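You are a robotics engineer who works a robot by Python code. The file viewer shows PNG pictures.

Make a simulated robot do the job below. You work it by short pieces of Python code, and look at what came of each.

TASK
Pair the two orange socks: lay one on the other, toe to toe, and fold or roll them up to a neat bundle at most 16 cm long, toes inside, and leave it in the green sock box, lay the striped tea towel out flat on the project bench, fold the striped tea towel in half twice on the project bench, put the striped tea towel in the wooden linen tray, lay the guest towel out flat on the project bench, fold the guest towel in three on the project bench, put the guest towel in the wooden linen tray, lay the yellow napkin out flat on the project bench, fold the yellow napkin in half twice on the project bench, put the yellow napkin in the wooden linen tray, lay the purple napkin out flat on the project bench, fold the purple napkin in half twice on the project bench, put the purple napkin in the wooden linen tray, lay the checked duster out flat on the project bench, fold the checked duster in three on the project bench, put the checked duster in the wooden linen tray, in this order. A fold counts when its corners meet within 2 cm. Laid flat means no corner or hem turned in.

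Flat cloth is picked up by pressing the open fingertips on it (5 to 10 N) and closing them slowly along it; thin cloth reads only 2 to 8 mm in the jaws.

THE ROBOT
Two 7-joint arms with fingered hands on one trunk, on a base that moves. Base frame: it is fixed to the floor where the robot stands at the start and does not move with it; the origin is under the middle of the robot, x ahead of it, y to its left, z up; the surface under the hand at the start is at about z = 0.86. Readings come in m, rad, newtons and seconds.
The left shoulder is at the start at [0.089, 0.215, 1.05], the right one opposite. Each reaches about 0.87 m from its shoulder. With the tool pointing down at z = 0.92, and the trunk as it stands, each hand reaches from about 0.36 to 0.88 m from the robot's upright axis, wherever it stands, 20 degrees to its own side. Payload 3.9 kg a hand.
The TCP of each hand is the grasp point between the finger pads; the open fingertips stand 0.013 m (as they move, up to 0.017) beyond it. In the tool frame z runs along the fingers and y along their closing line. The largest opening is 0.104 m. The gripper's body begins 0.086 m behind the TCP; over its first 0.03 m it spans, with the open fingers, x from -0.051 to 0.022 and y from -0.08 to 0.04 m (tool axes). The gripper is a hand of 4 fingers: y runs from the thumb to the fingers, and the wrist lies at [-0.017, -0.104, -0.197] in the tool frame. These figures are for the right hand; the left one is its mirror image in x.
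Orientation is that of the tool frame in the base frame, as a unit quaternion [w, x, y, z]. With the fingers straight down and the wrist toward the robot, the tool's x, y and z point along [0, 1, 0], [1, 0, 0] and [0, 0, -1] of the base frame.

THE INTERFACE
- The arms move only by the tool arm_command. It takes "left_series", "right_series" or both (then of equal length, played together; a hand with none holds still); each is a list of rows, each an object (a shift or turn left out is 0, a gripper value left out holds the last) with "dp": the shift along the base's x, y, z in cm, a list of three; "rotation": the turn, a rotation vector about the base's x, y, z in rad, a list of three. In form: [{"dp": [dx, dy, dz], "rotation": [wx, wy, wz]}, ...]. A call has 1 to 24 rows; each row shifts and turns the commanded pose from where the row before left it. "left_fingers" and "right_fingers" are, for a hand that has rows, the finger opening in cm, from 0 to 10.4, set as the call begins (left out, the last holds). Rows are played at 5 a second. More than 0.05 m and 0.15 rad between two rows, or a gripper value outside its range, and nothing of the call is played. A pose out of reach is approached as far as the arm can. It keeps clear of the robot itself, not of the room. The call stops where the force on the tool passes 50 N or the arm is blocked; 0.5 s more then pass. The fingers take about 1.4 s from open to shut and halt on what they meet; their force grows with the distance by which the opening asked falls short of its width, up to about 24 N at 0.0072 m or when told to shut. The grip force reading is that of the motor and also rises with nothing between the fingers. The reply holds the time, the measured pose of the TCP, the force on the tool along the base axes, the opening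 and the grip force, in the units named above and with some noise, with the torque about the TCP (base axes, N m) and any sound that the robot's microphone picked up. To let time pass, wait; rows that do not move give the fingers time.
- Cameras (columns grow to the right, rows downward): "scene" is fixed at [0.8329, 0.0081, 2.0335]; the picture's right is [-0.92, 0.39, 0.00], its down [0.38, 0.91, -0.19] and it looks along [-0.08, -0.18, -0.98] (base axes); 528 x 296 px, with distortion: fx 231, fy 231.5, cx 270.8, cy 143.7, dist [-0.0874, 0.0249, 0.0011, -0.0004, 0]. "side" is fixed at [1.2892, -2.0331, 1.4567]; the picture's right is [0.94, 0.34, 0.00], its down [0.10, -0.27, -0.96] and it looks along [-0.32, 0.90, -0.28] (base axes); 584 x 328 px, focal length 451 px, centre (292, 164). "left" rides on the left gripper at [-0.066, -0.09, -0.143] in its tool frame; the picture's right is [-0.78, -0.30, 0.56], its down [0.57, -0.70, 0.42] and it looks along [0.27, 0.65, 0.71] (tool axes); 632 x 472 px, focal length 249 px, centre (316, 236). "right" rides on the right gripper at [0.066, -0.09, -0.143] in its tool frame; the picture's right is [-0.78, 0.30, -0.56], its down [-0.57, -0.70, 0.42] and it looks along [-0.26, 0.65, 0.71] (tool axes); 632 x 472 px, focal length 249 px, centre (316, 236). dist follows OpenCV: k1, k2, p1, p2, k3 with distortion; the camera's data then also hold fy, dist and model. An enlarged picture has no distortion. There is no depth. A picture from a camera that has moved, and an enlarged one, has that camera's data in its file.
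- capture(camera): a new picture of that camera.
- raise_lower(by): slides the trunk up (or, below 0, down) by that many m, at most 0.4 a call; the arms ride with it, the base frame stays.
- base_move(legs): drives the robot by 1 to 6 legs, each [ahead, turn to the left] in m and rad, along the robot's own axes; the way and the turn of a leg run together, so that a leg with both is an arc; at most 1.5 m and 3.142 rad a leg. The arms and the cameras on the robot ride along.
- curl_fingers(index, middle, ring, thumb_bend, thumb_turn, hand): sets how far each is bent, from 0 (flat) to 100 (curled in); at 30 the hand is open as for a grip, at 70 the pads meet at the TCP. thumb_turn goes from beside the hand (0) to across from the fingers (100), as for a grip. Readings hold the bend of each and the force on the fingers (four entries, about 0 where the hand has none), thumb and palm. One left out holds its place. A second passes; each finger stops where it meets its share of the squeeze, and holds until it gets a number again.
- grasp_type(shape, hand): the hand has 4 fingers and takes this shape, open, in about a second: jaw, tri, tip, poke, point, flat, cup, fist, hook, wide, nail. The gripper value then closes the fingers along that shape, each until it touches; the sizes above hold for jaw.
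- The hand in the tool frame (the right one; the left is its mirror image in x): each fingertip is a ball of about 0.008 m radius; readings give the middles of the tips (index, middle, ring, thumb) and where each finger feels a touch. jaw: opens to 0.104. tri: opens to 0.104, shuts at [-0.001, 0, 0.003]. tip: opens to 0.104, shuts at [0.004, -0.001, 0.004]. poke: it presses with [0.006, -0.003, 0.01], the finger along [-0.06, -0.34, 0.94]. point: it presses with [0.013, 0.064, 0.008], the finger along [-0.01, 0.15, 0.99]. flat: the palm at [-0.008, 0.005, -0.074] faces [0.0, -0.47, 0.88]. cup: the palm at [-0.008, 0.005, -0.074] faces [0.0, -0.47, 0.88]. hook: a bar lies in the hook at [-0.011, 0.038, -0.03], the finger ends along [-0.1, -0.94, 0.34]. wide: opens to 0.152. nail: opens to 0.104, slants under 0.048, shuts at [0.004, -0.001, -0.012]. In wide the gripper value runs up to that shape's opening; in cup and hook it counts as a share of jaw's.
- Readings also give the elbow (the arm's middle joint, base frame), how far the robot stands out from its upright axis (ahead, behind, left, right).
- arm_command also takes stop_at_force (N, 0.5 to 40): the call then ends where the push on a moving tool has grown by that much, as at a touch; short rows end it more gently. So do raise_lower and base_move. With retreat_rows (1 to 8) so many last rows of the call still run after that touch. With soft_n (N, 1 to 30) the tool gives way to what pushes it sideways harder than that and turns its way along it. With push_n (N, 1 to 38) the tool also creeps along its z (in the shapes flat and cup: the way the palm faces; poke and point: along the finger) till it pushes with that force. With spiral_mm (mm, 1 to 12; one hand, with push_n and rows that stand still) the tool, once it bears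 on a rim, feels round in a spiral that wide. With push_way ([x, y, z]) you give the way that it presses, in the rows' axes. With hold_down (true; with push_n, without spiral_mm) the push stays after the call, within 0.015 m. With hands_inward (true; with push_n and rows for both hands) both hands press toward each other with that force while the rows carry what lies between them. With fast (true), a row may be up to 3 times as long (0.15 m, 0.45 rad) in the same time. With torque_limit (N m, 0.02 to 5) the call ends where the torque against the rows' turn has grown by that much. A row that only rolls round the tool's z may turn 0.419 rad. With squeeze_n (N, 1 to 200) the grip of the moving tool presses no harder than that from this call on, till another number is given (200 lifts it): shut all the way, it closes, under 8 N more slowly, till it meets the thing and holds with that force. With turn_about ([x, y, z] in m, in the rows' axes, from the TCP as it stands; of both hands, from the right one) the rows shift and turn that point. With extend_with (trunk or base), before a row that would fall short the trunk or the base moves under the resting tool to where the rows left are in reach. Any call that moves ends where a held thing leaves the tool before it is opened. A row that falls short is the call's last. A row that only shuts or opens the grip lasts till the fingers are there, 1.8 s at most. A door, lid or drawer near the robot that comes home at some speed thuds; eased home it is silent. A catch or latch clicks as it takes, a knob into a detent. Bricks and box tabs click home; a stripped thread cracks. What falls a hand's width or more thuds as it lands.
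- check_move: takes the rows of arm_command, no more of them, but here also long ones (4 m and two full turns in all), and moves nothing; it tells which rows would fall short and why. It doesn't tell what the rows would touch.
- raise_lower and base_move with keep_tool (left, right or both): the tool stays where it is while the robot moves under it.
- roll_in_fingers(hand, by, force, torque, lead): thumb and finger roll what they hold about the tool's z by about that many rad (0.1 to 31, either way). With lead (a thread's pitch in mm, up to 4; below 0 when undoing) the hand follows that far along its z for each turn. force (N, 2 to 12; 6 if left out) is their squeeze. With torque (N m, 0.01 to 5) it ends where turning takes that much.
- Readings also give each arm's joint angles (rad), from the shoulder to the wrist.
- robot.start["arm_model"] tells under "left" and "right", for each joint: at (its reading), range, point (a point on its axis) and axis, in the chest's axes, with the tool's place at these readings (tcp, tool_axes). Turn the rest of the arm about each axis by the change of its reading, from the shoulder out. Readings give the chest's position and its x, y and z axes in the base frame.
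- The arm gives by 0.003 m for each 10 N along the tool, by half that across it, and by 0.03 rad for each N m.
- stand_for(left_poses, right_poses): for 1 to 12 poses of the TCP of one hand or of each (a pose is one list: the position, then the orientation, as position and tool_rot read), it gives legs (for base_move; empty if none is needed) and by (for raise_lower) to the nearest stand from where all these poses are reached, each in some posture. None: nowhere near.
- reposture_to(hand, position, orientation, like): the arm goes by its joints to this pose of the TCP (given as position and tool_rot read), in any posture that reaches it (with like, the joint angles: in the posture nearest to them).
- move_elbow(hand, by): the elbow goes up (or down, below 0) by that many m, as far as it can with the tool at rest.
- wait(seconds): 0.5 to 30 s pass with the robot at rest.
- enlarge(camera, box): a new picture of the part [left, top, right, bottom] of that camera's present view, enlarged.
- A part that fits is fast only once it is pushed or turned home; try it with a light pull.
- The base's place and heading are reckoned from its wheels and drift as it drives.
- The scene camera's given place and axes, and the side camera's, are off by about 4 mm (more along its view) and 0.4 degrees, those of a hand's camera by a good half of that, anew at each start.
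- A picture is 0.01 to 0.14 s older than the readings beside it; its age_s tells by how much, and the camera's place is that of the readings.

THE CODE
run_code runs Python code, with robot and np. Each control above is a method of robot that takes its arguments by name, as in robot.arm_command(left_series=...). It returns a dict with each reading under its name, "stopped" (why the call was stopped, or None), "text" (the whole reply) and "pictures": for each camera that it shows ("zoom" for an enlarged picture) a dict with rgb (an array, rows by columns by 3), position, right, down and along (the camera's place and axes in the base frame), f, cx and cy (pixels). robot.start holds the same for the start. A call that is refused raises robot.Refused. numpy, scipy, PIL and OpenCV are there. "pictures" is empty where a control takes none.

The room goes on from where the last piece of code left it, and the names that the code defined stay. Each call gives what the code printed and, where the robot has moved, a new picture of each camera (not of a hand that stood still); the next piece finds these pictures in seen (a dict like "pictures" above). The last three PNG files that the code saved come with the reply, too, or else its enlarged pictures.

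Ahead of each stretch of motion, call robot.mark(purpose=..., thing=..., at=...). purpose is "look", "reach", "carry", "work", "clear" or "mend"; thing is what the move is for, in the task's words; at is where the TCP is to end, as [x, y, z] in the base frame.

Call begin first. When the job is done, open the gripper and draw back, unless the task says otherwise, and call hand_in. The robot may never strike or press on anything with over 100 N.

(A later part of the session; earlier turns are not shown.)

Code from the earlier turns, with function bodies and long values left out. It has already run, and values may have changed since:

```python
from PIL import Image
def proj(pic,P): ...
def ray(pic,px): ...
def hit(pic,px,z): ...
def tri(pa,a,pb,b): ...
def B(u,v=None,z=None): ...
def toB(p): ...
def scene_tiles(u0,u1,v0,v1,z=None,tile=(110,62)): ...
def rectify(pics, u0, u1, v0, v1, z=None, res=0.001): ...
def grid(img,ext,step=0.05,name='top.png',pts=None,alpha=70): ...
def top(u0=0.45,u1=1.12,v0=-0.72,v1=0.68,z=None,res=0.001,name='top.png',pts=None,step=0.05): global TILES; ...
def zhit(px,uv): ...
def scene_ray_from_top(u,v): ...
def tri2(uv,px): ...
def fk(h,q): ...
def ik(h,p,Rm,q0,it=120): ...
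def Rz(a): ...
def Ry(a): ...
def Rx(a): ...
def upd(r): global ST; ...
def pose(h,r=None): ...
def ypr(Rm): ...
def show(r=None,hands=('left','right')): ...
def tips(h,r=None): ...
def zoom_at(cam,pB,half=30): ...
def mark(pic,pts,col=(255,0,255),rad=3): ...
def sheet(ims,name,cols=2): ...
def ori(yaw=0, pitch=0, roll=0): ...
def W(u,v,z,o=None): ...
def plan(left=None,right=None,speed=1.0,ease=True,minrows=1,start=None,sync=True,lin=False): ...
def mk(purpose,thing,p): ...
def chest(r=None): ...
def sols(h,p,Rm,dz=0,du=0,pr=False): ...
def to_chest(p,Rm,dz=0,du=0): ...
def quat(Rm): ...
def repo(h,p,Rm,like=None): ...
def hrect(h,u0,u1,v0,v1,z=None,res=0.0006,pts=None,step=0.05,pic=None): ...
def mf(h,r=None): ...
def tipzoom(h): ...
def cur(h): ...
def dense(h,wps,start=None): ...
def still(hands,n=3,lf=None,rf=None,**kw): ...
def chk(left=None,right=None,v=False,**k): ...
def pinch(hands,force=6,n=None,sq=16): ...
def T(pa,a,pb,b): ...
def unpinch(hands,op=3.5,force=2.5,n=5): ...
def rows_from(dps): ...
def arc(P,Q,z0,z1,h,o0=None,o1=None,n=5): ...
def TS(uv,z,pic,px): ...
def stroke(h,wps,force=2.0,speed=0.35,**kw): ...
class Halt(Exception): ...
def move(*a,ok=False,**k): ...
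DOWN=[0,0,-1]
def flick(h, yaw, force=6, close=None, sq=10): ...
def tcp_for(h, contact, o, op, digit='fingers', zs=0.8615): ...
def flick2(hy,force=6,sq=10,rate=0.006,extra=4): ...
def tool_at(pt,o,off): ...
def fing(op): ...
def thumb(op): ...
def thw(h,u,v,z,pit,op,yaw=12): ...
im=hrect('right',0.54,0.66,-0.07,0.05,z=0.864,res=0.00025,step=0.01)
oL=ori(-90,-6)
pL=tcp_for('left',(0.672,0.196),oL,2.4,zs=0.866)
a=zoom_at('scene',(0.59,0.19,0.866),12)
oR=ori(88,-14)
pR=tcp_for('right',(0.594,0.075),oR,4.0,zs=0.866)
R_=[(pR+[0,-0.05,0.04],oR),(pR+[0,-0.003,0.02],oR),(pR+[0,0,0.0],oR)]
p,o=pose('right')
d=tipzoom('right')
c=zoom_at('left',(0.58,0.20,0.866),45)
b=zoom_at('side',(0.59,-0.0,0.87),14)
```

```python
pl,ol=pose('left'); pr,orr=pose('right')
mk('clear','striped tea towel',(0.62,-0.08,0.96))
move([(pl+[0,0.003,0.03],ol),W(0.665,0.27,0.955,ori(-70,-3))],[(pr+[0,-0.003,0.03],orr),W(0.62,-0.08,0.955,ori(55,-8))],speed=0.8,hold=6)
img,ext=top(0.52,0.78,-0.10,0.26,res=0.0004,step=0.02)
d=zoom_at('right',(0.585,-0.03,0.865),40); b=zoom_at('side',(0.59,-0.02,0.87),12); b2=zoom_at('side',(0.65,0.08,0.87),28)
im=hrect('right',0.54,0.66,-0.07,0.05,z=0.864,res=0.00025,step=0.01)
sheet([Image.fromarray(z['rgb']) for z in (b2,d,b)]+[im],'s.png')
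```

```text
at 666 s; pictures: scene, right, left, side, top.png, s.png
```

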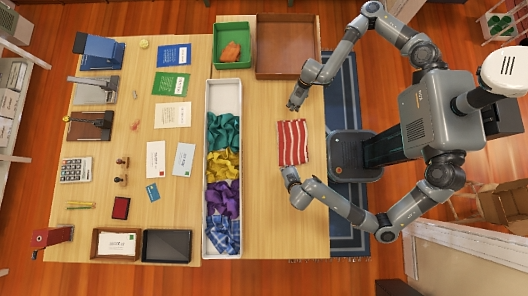

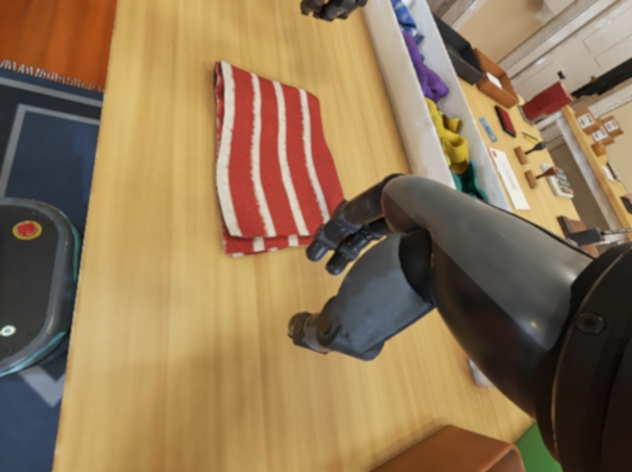

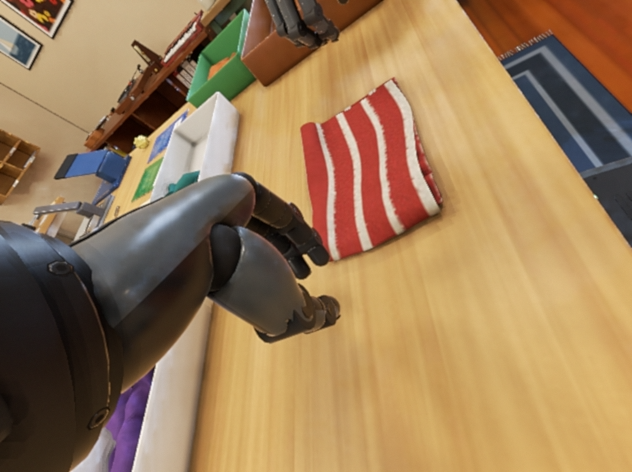

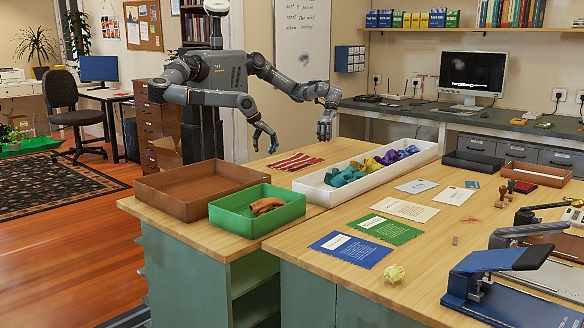

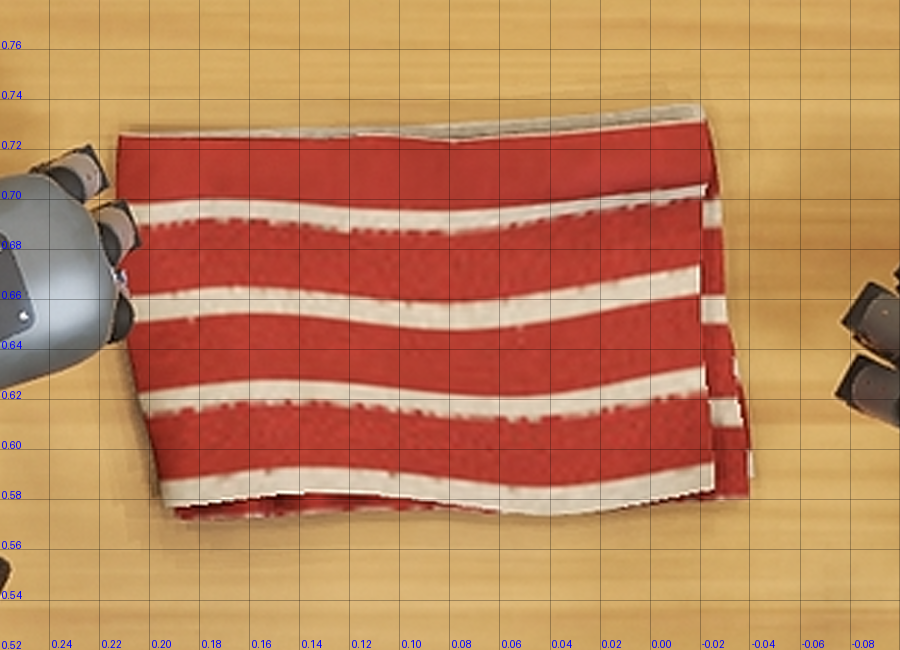

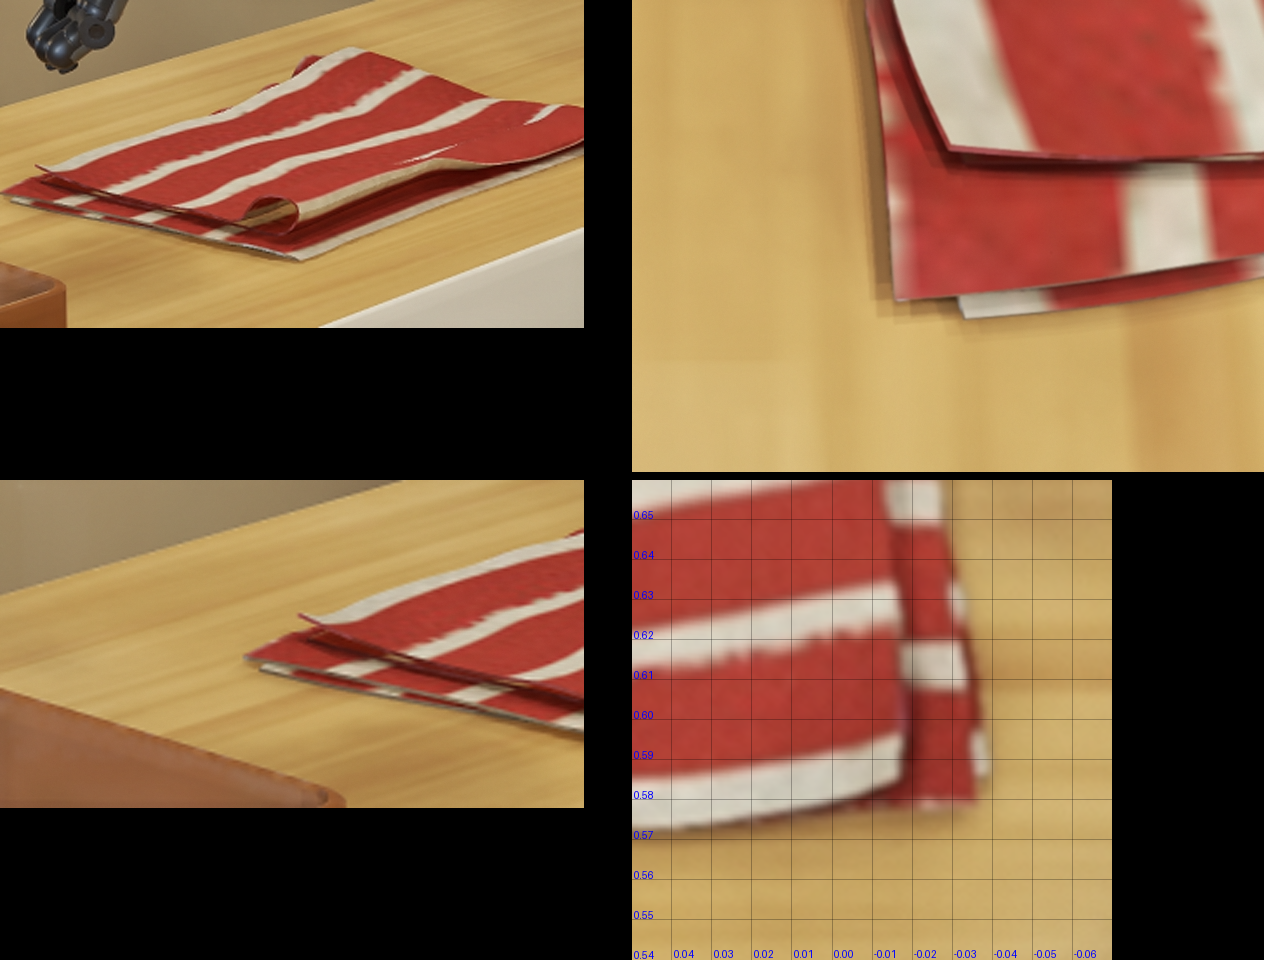

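```python
oL=ori(-90,-6); pL=tcp_for('left',(0.692,0.196),oL,2.4,zs=0.866)
oR=ori(88,-14); pR=tcp_for('right',(0.588,0.215),oR,4.0,zs=0.8665)
L_=[(pL+[-0.005,0.02,0.045],ori(-85,-5)),(pL+[0,0,0.02],oL),(pL+[0,0,0.002],oL)]
R_=[W(0.595,0.08,0.945,ori(80,-12)),(pR+[0,-0.005,0.04],oR),(pR+[0,0,0.002],oR)]
R2=[(pR+[0,-0.03,0.001],oR)]; R3=[(pR+[0.003,-0.235,0.0],oR)]
if chk(L_+[L_[-1]]*2,R_+R2+R3):
    mk('mend','striped tea towel',R3[-1][0])
    move(L_,R_,speed=0.8)
    still(['left'],4,push_n=10,push_way=DOWN,hold_down=True)
    move(None,R2,speed=0.2); show()
    c0=zoom_at('left',(0.58,0.18,0.866),70)
    stroke('right',R3,force=3,speed=0.3,push_way=DOWN); show()
    pl,ol=pose('left'); pr,orr=pose('right')
    mk('clear','striped tea towel',(0.62,-0.08,0.96))
    move([(pl+[0,0.003,0.03],ol),W(0.68,0.28,0.955,ori(-70,-3))],[(pr+[0,-0.003,0.03],orr),W(0.62,-0.085,0.955,ori(55,-8))],speed=0.8,hold=6)
    img,ext=top(0.52,0.78,-0.10,0.26,res=0.0004,step=0.02)
    b=zoom_at('side',(0.59,-0.02,0.87),12); b2=zoom_at('side',(0.65,0.08,0.87),28)
    im=hrect('right',0.54,0.66,-0.08,0.04,z=0.864,res=0.00025,step=0.01)
    sheet([Image.fromarray(z['rgb']) for z in (b2,c0,b)]+[im],'s.png')
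```

```text
t 671.6 stopped None
 left  p [0.6918 0.2163 0.8791] ypr [-89.8   5.8   0.3] F [-1.2  0.8 11. ] open 0.0236 gf 0.2 ff [0.1, 0.0, 0.0, 0.1, 0.1, 0.1] elb [0.38 0.42 1.1 ]
 right p [0.5876 0.1577 0.8848] ypr [87.8 13.9 -0.4] F [0.1 0.1 1. ] open 0.0394 gf 0.2 ff [0.0, 0.0, 0.1, 0.1, 0.1, 0.0] elb [ 0.43 -0.2   1.15]
t 675.2 stopped None
 left  p [0.6916 0.2164 0.8788] ypr [-89.9   5.9   0.1] F [-0.7  0.4 10. ] open 0.0242 gf 0.1 ff [0.0, 0.0, 0.0, 0.0, 0.0, 0.0] elb [0.38 0.42 1.1 ]
 right p [ 0.5917 -0.0478  0.8796] ypr [87.7 13.9 -0.3] F [-0.3  2.2  3.8] open 0.0395 gf 0.1 ff [4.1, 0.0, 0.1, 0.0, 0.0, 0.0] elb [ 0.37 -0.34  1.17]
at 679 s; pictures: scene, left, side, top.png, s.png
```

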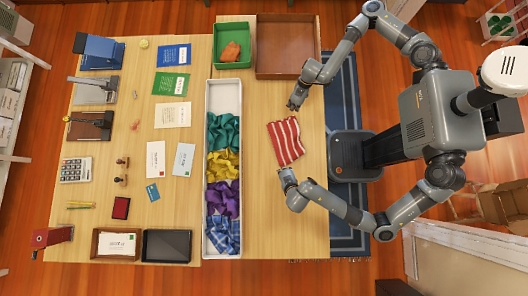

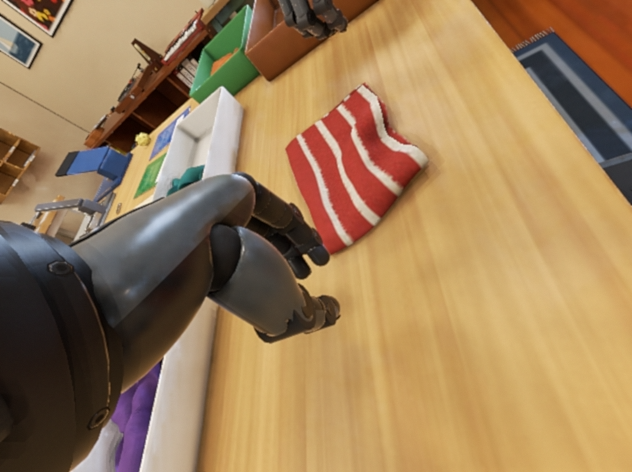

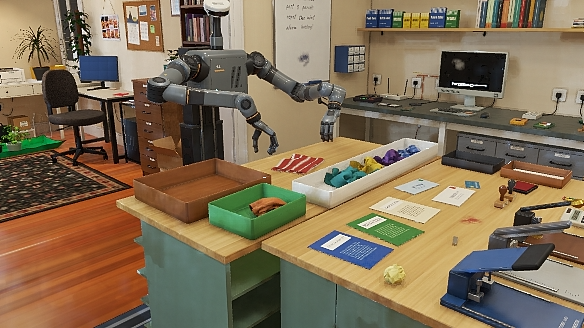

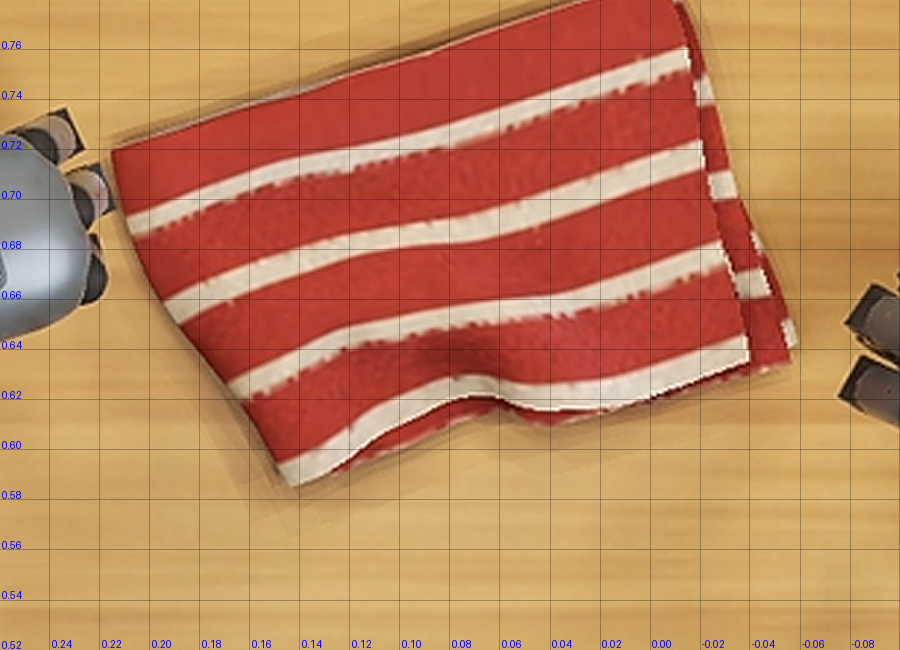

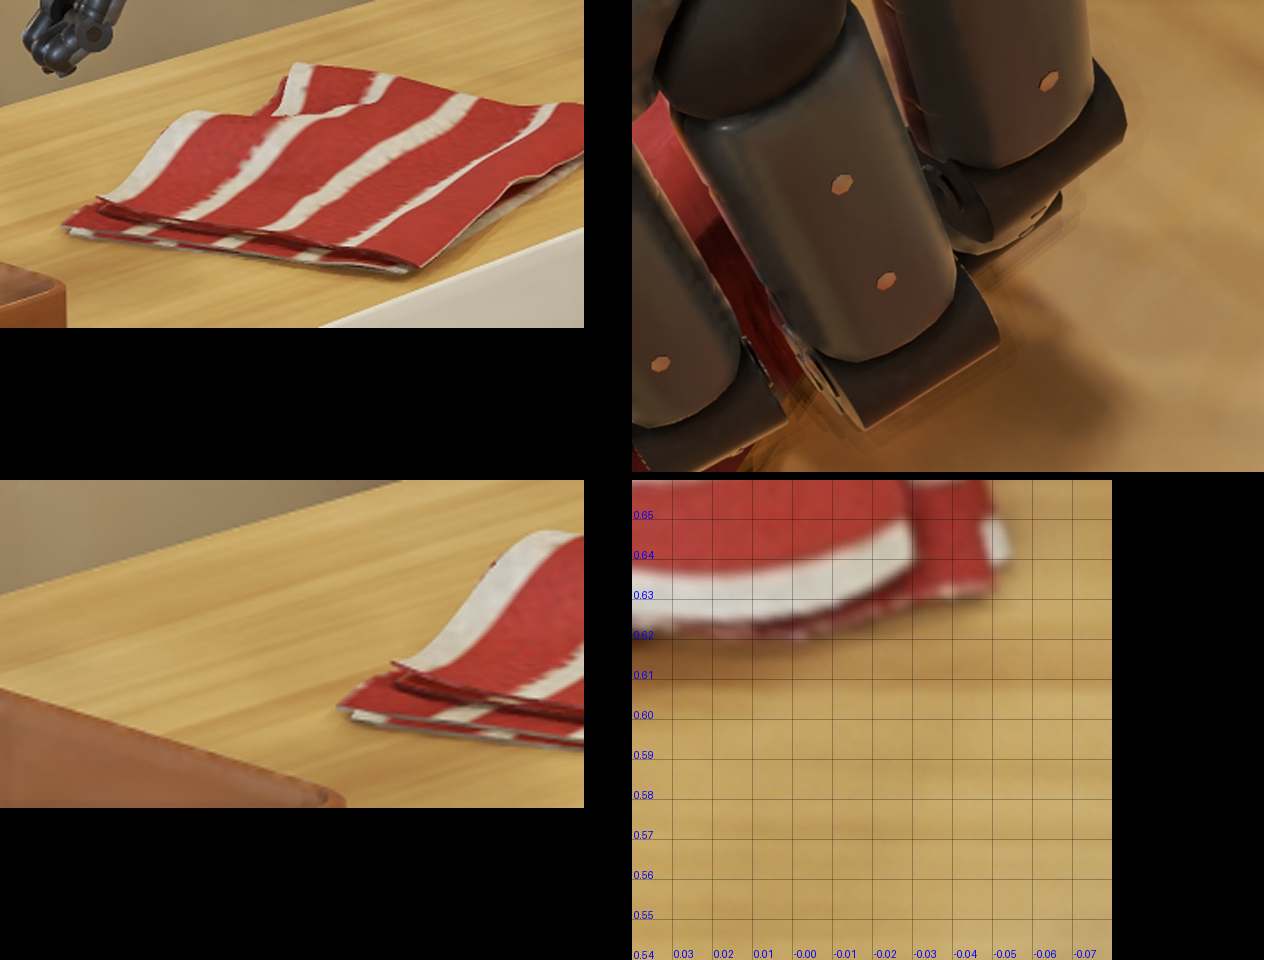

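```python
def fw(h,u,v,z,yaw,pit,op):
    o=ori(yaw,pit); return (tool_at((u,v,z),o,fing(op)),o)
L_=[fw('left',0.66,0.20,0.935,-30,-3,7),fw('left',0.644,0.146,0.90,0,-6,7),fw('left',0.644,0.145,0.877,2,-6,7)]
R_=[fw('right',0.67,-0.03,0.935,40,-6,7),fw('right',0.683,-0.003,0.90,26,-6,7),fw('right',0.683,-0.003,0.877,25,-6,7)]
L2=[fw('left',0.502,0.168,0.874,-14,-6,7)]; R2=[fw('right',0.502,-0.002,0.874,12,-6,7)]
if chk(L_+L2,R_+R2):
    mk('mend','striped tea towel',R2[-1][0])
    move(L_,R_,speed=0.8,lf=7,rf=7)
    still(['left','right'],4,push_n=3,push_way=DOWN); show()
    dl=pose('left')[0][2]-L2[0][0][2]; dr=pose('right')[0][2]-R2[0][0][2]
    move([(L2[0][0]+[0,0,dl],L2[0][1])],[(R2[0][0]+[0,0,dr],R2[0][1])],speed=0.35,push_n=3,push_way=DOWN); show()
    img,ext=top(0.38,0.76,-0.15,0.3,res=0.0006)
    c1=zoom_at('left',(0.45,0.0,0.86),70); d1=zoom_at('right',(0.45,0.17,0.86),70); b=zoom_at('side',(0.47,-0.02,0.86),16)
    sheet([Image.fromarray(z['rgb']) for z in (c1,d1,b)],'s.png')
```

```text
t 682.9 stopped None
 left  p [0.6005 0.1443 0.8819] ypr [ 1.9  5.8 -0.2] F [ 0.3 -0.1  0.6] open 0.0696 gf 0.0 ff [0.0, 0.0, 0.0, 0.0, 0.0, 0.1] elb [0.26 0.39 1.01]
 right p [ 0.6423 -0.0217  0.8812] ypr [25.   6.1  0. ] F [ 1.  -0.4  2.3] open 0.0693 gf 0.0 ff [0.0, 0.1, 0.1, 0.0, 0.1, 0.1] elb [ 0.35 -0.33  1.13]
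t 685.8 stopped None
 left  p [0.4606 0.1784 0.8801] ypr [-14.    5.7  -0.4] F [ 2.  -1.3  4. ] open 0.0697 gf 0.0 ff [0.1, 0.0, 0.0, 0.0, 0.0, 0.1] elb [0.15 0.47 1.04]
 right p [ 0.4611 -0.0104  0.8808] ypr [12.4  5.7  0.3] F [0.8 0.9 4.3] open 0.0701 gf 0.1 ff [0.0, 0.1, 0.0, 0.0, 0.0, 0.1] elb [ 0.25 -0.37  1.09]
at 686 s; pictures: scene, right, left, side, top.png, s.png
```

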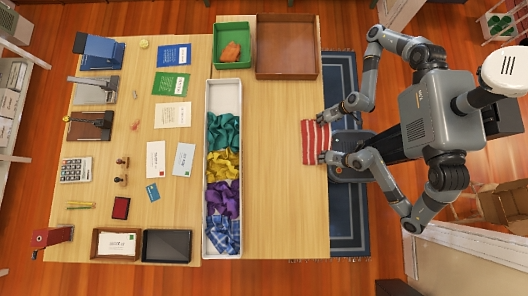

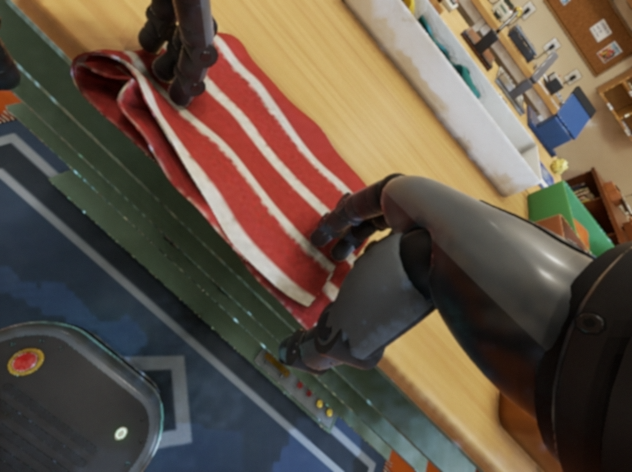

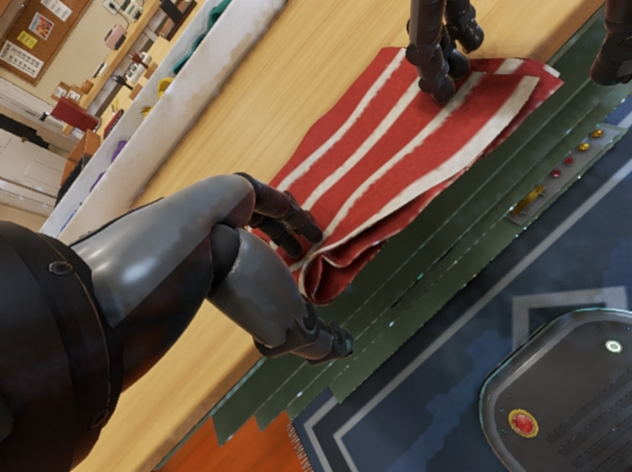

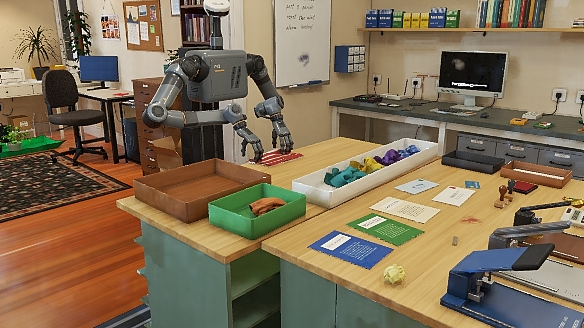

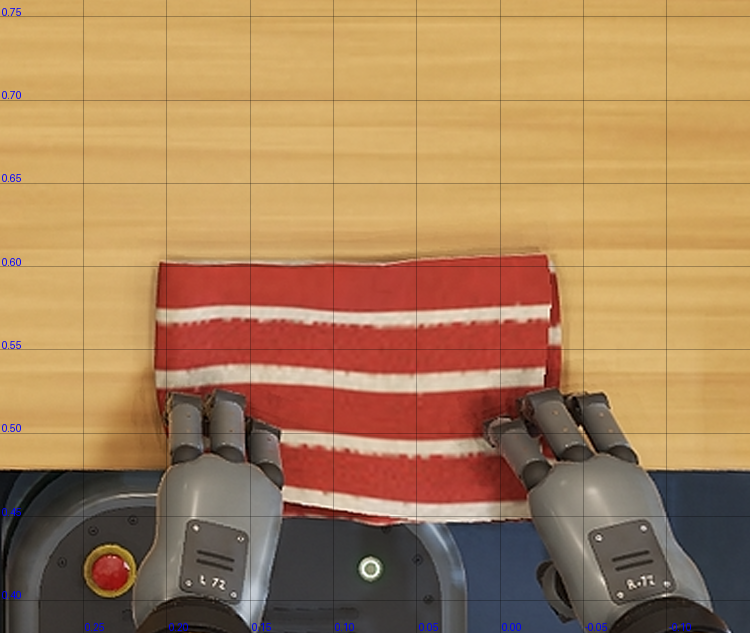

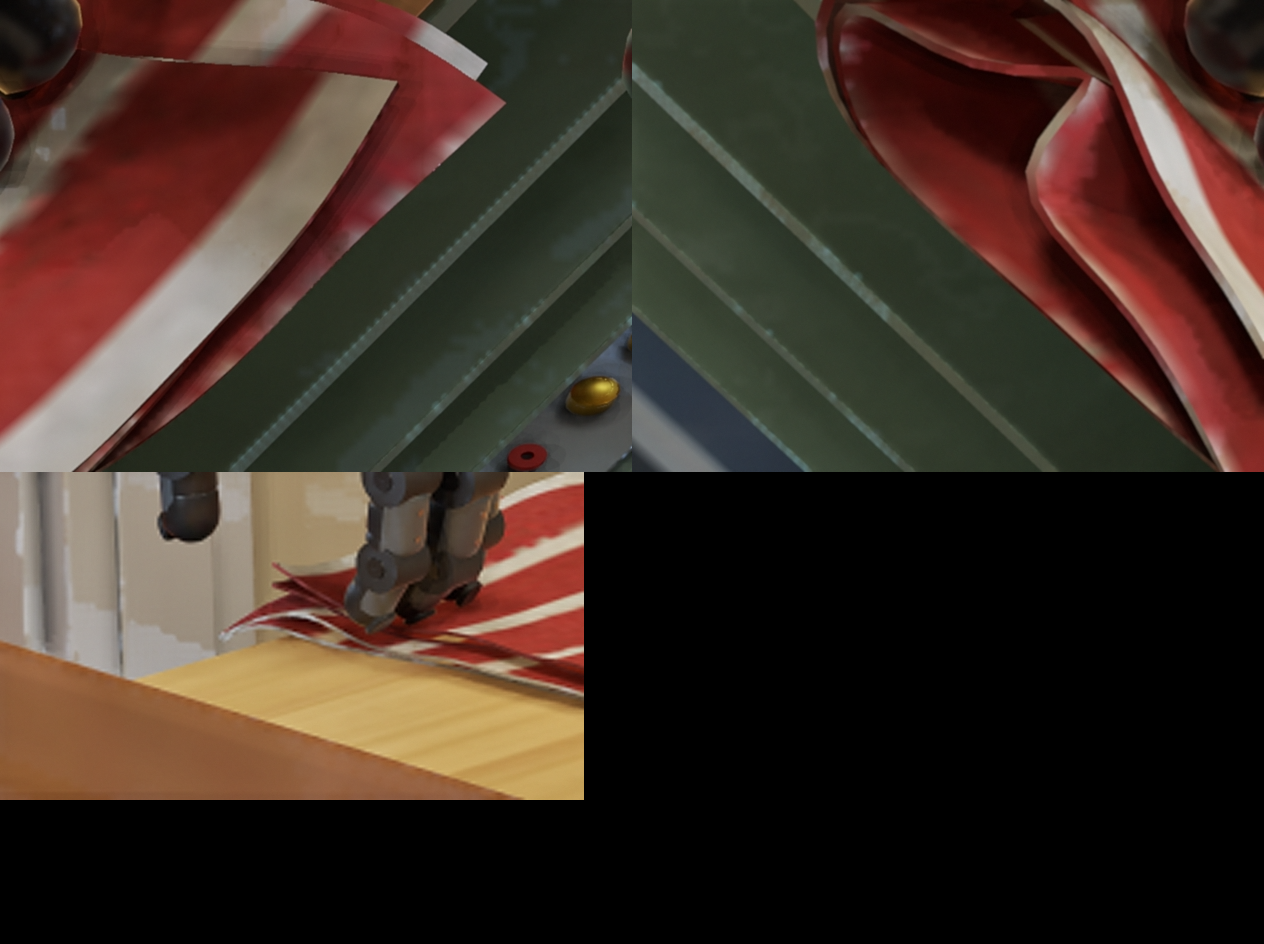

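```python
p=T(d1,(463,78),robot.capture(camera='left')['pictures']['left'],(322,254)); print(p)
c2=zoom_at('left',p[0],28); d2=zoom_at('right',p[0],30); c3=zoom_at('left',(0.455,0.14,0.875),75); d3=zoom_at('right',(0.455,0.10,0.875),120)
sheet([Image.fromarray(z['rgb']) for z in (c2,d2,c3,d3)],'s.png')
```

```text
(array([0.465, 0.158, 0.895]), np.float64(0.0022))
at 686 s; pictures: s.png
```

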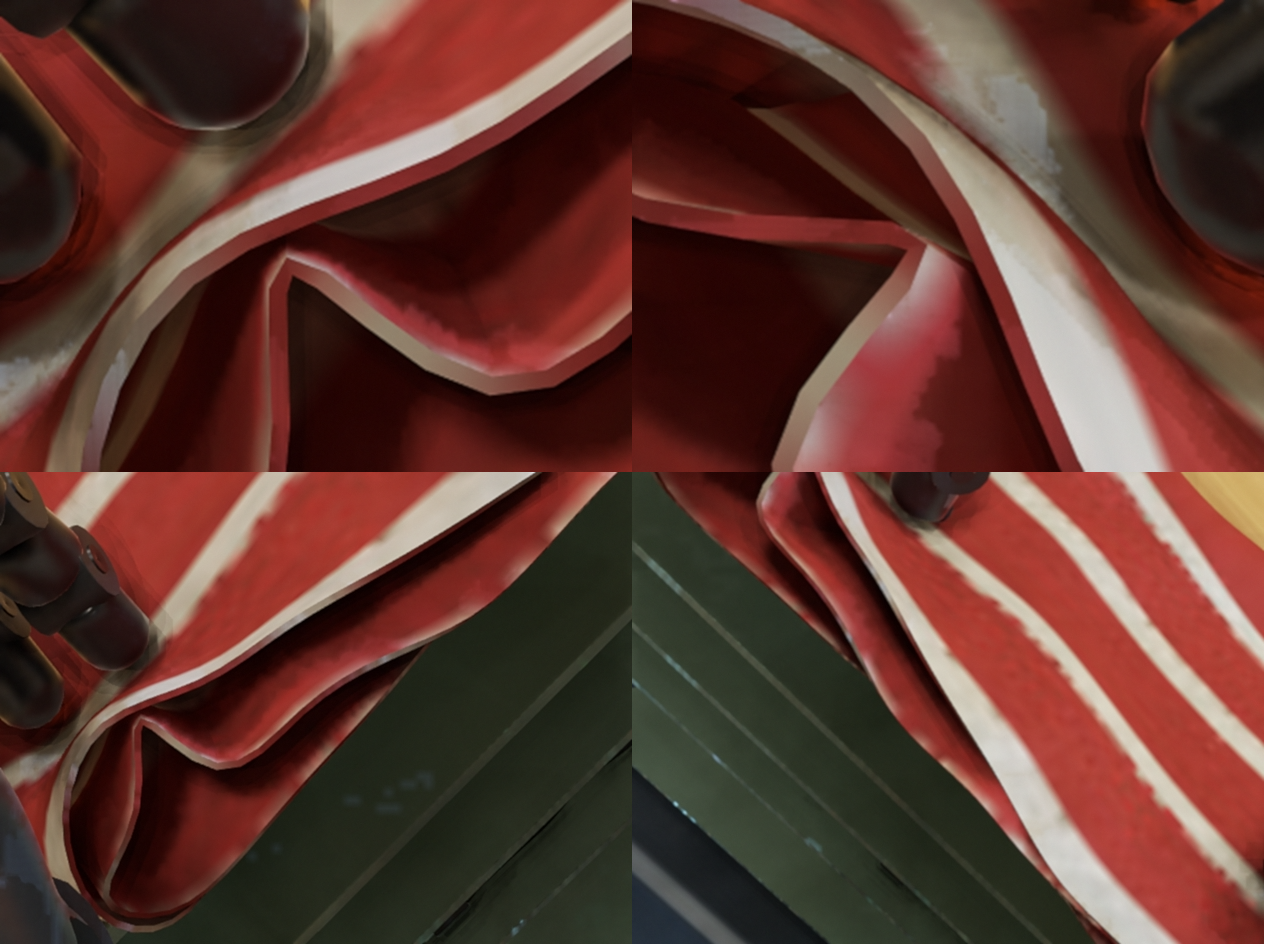

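```python
def thw2(u,v,z,yaw,pit,op): o=ori(yaw,pit); return (tool_at((u,v,z),o,thumb(op)),o)
L_=[thw2(0.412,0.185,0.905,-14,0,7),thw2(0.41,0.175,0.895,-16,30,7),thw2(0.425,0.168,0.880,-16,62,7)]
L2=[thw2(0.487,0.162,0.876,-16,62,7)]
if chk(L_+L2,None):
    mk('mend','striped tea towel',L2[-1][0])
    move(L_,None,speed=0.9,hold=1); show(); print(tips('left')[3])
    c3=robot.capture(camera='left')['pictures']['left']; c4=zoom_at('left',(0.455,0.15,0.875),75); d3=zoom_at('right',(0.455,0.16,0.875),60)
    pts=[(0.45,0.165,0.876),(0.487,0.162,0.876)]
    sheet([mark(c4,pts,rad=6),mark(d3,pts,rad=6)],'s.png')
```

```text
t 688.4 stopped None
 left  p [0.4428 0.1641 0.9197] ypr [-15.6 -61.6  -0. ] F [ 0.3 -0.2 -0.3] open 0.0696 gf 0.0 ff [0.0, 0.1, 0.0, 0.0, 0.0, 0.0] elb [0.06 0.48 1.07]
 right p [ 0.4599 -0.0102  0.8812] ypr [12.3  6.   0.2] F [-0.1  0.4  2.8] open 0.07 gf 0.1 ff [0.1, 0.0, 0.0, 0.0, 0.1, 0.0] elb [ 0.25 -0.37  1.09]
[0.4248392  0.16859312 0.87956936]
at 688 s; pictures: scene, left, side, s.png
```

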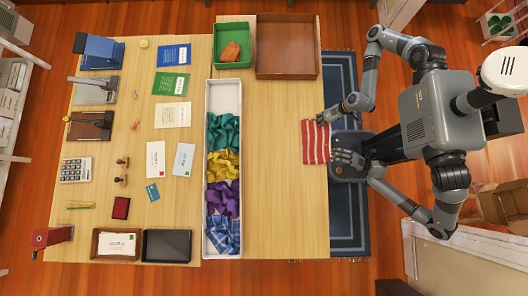

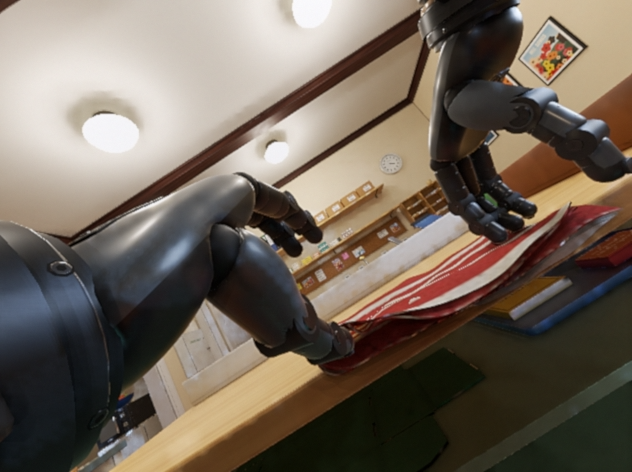

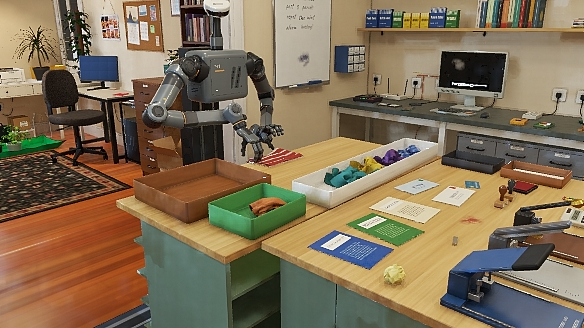

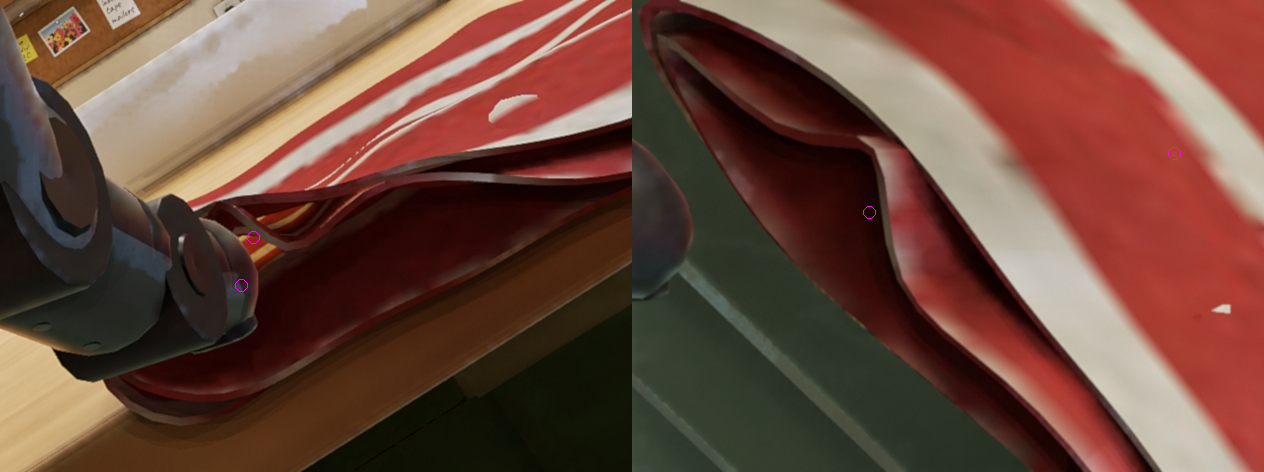

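```python
L2=[thw2(0.445,0.165,0.874,-16,62,7),thw2(0.488,0.162,0.875,-16,62,7)]
move(L2,None,speed=0.35)
still(['left'],4,push_n=7,push_way=DOWN,hold_down=True); show(); print(tips('left')[3])
c4=zoom_at('left',(0.455,0.13,0.875),110)
p,o=pose('right')
stroke('right',[(p+[0,-0.016,0],o)],force=1.8,speed=0.12,push_way=DOWN,hold=1); show()
img,ext=top(0.38,0.68,-0.10,0.26,res=0.0005)
c1=zoom_at('left',(0.455,-0.02,0.87),50); d1=tipzoom('right'); b=zoom_at('side',(0.49,-0.03,0.87),14)
sheet([Image.fromarray(z['rgb']) for z in (c4,d1,c1,b)],'s.png')
```

```text
t 691.2 stopped None
 left  p [0.5042 0.1572 0.9068] ypr [-15.6 -61.6  -0. ] F [-1.5  1.3  5.5] open 0.0691 gf 0.2 ff [0.0, 0.1, 0.0, 0.1, 0.0, 0.0] elb [0.1  0.47 1.04]
 right p [ 0.4595 -0.0102  0.8814] ypr [12.3  5.8  0.2] F [0.1 0.  3.1] open 0.0699 gf 0.1 ff [0.1, 0.0, 0.0, 0.0, 0.1, 0.0] elb [ 0.25 -0.37  1.09]
[0.48797549 0.16103538 0.86898318]
t 692.5 stopped None
 left  p [0.5051 0.158  0.9085] ypr [-15.5 -61.5  -0. ] F [-0.7 -1.3  8.3] open 0.0705 gf 0.0 ff [0.1, 0.0, 0.0, 0.0, 0.0, 0.1] elb [0.1  0.47 1.04]
 right p [ 0.4606 -0.0258  0.8816] ypr [12.4  6.   0.4] F [-0.4  0.8  0.8] open 0.07 gf 0.1 ff [0.1, 0.1, 0.1, 0.0, 0.1, 0.0] elb [ 0.24 -0.38  1.11]
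at 692 s; pictures: scene, right, left, side, top.png, s.png
```

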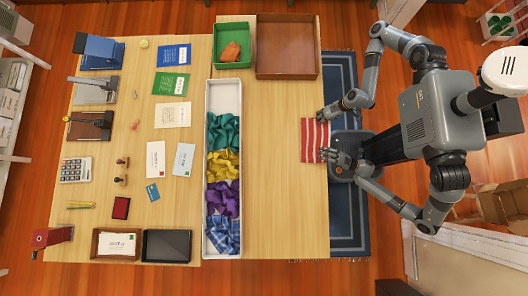

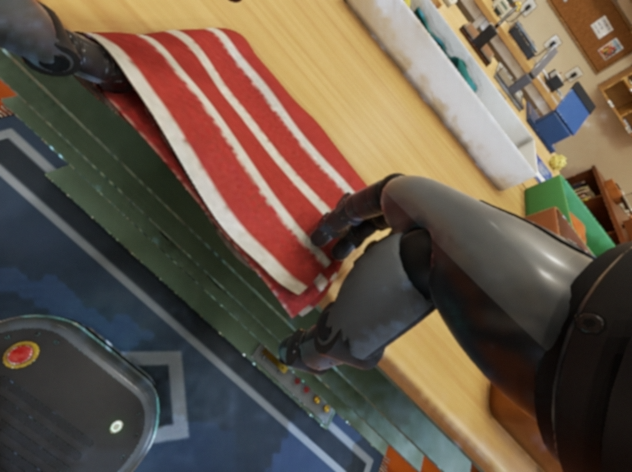

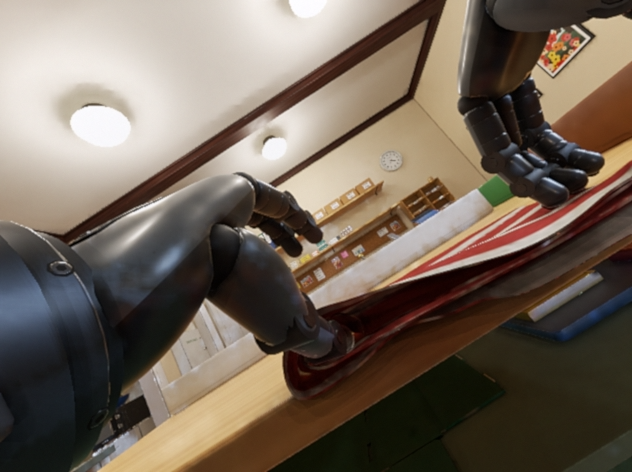

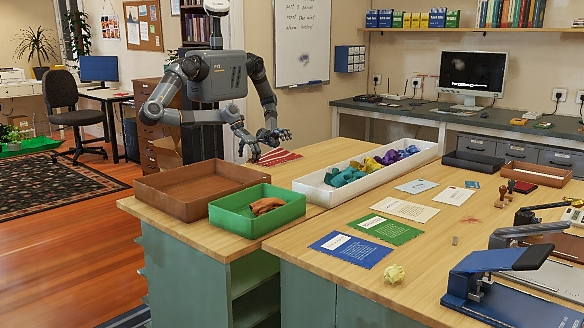

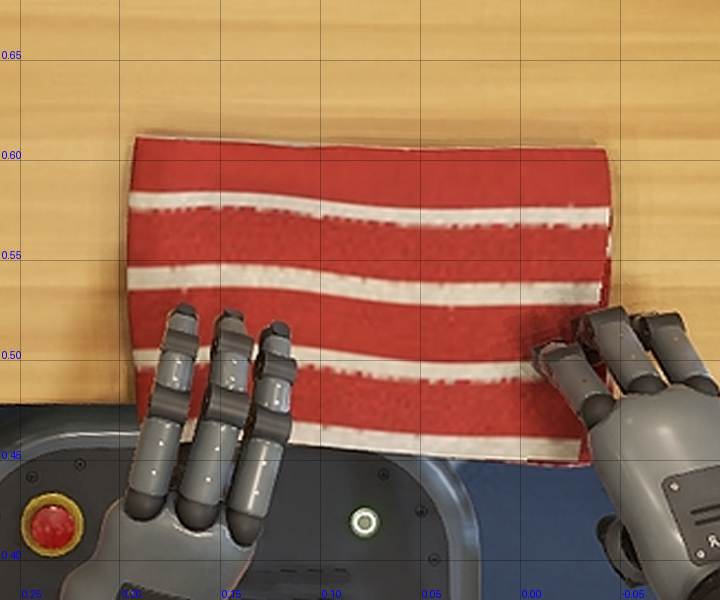

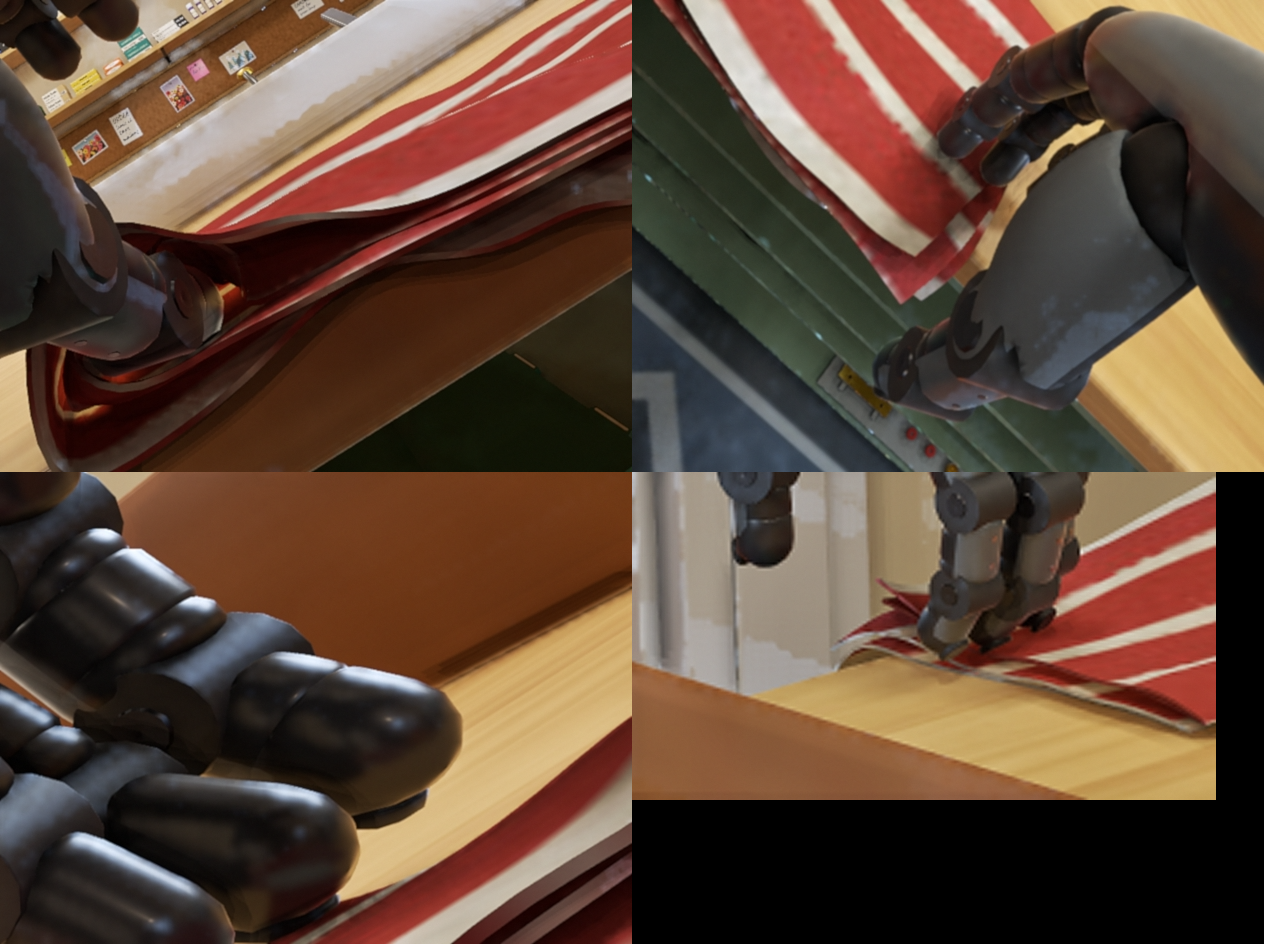

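```python
show()
import inspect
a=top(0.40,0.70,-0.15,0.30,z=0.865,res=0.0006,name='t.png')
```

```text
t 692.5 stopped None
 left  p [0.5051 0.158  0.9085] ypr [-15.5 -61.5  -0. ] F [-0.7 -1.3  8.3] open 0.0705 gf 0.0 ff [0.1, 0.0, 0.0, 0.0, 0.0, 0.1] elb [0.1  0.47 1.04]
 right p [ 0.4606 -0.0258  0.8816] ypr [12.4  6.   0.4] F [-0.4  0.8  0.8] open 0.07 gf 0.1 ff [0.1, 0.1, 0.1, 0.0, 0.1, 0.0] elb [ 0.24 -0.38  1.11]
at 692 s; pictures: t.png
```

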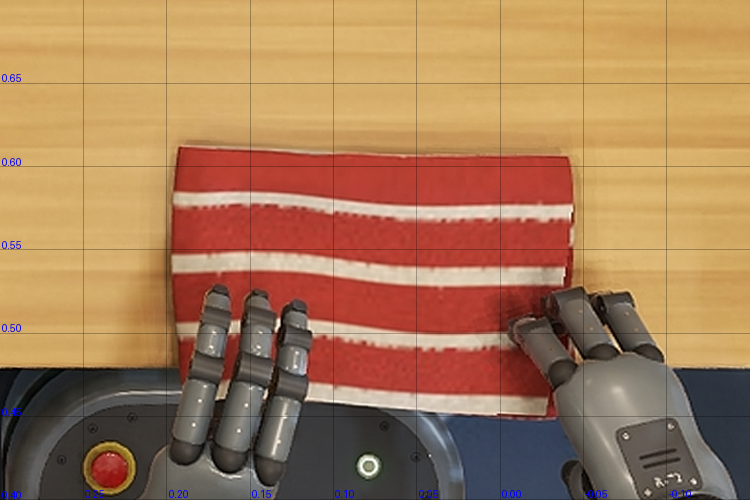

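```python
import PIL.Image as PI
pr=robot.capture(camera='right')['pictures']['right']
pl=robot.capture(camera='left')['pictures']['left']
PI.fromarray(pr['rgb']).save('r.png'); PI.fromarray(pl['rgb']).save('l.png')
a=zoom_at('scene',(0.47,-0.03,0.865),16)
b=zoom_at('side',(0.47,-0.03,0.865),18)
print(type(a), a.keys() if isinstance(a,dict) else None)
sheet([PI.fromarray(x['rgb']) if isinstance(x,dict) else x for x in (a,b)],'z.png')
```

```text
<class 'dict'> dict_keys(['position', 'right', 'down', 'along', 'f', 'cx', 'cy', 'age_s', 'rgb'])
at 692 s; pictures: r.png, l.png, z.png
```

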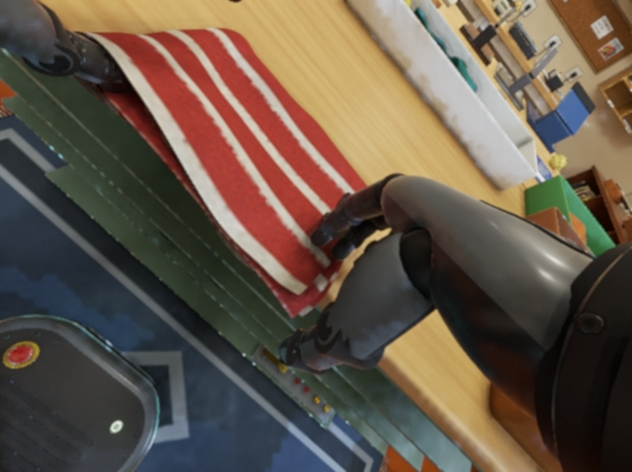

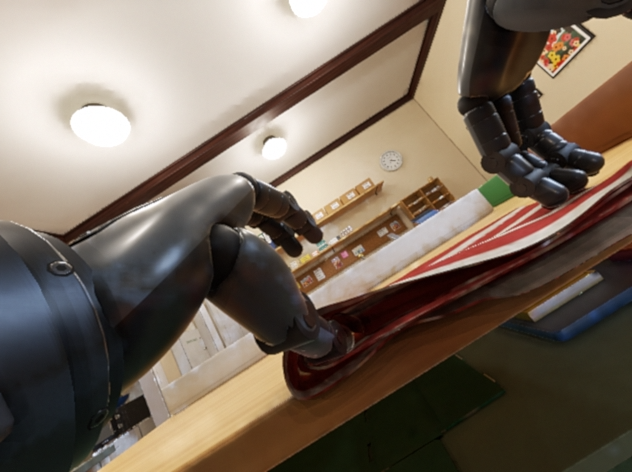

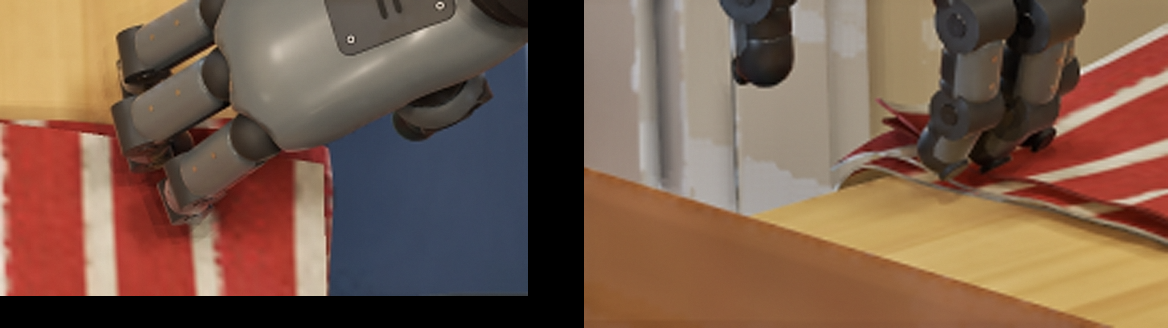

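```python
z=robot.enlarge(camera='right',box=[250,230,370,340])['pictures']['zoom']
PI.fromarray(z['rgb']).save('z.png'); print(z['rgb'].shape)
zr=z
a=hrect('right',0.42,0.52,-0.09,0.03,z=0.865,res=0.0002,step=0.01)
a.save('h.png')
```

```text
(472, 632, 3)
at 692 s; pictures: z.png, h.png
```

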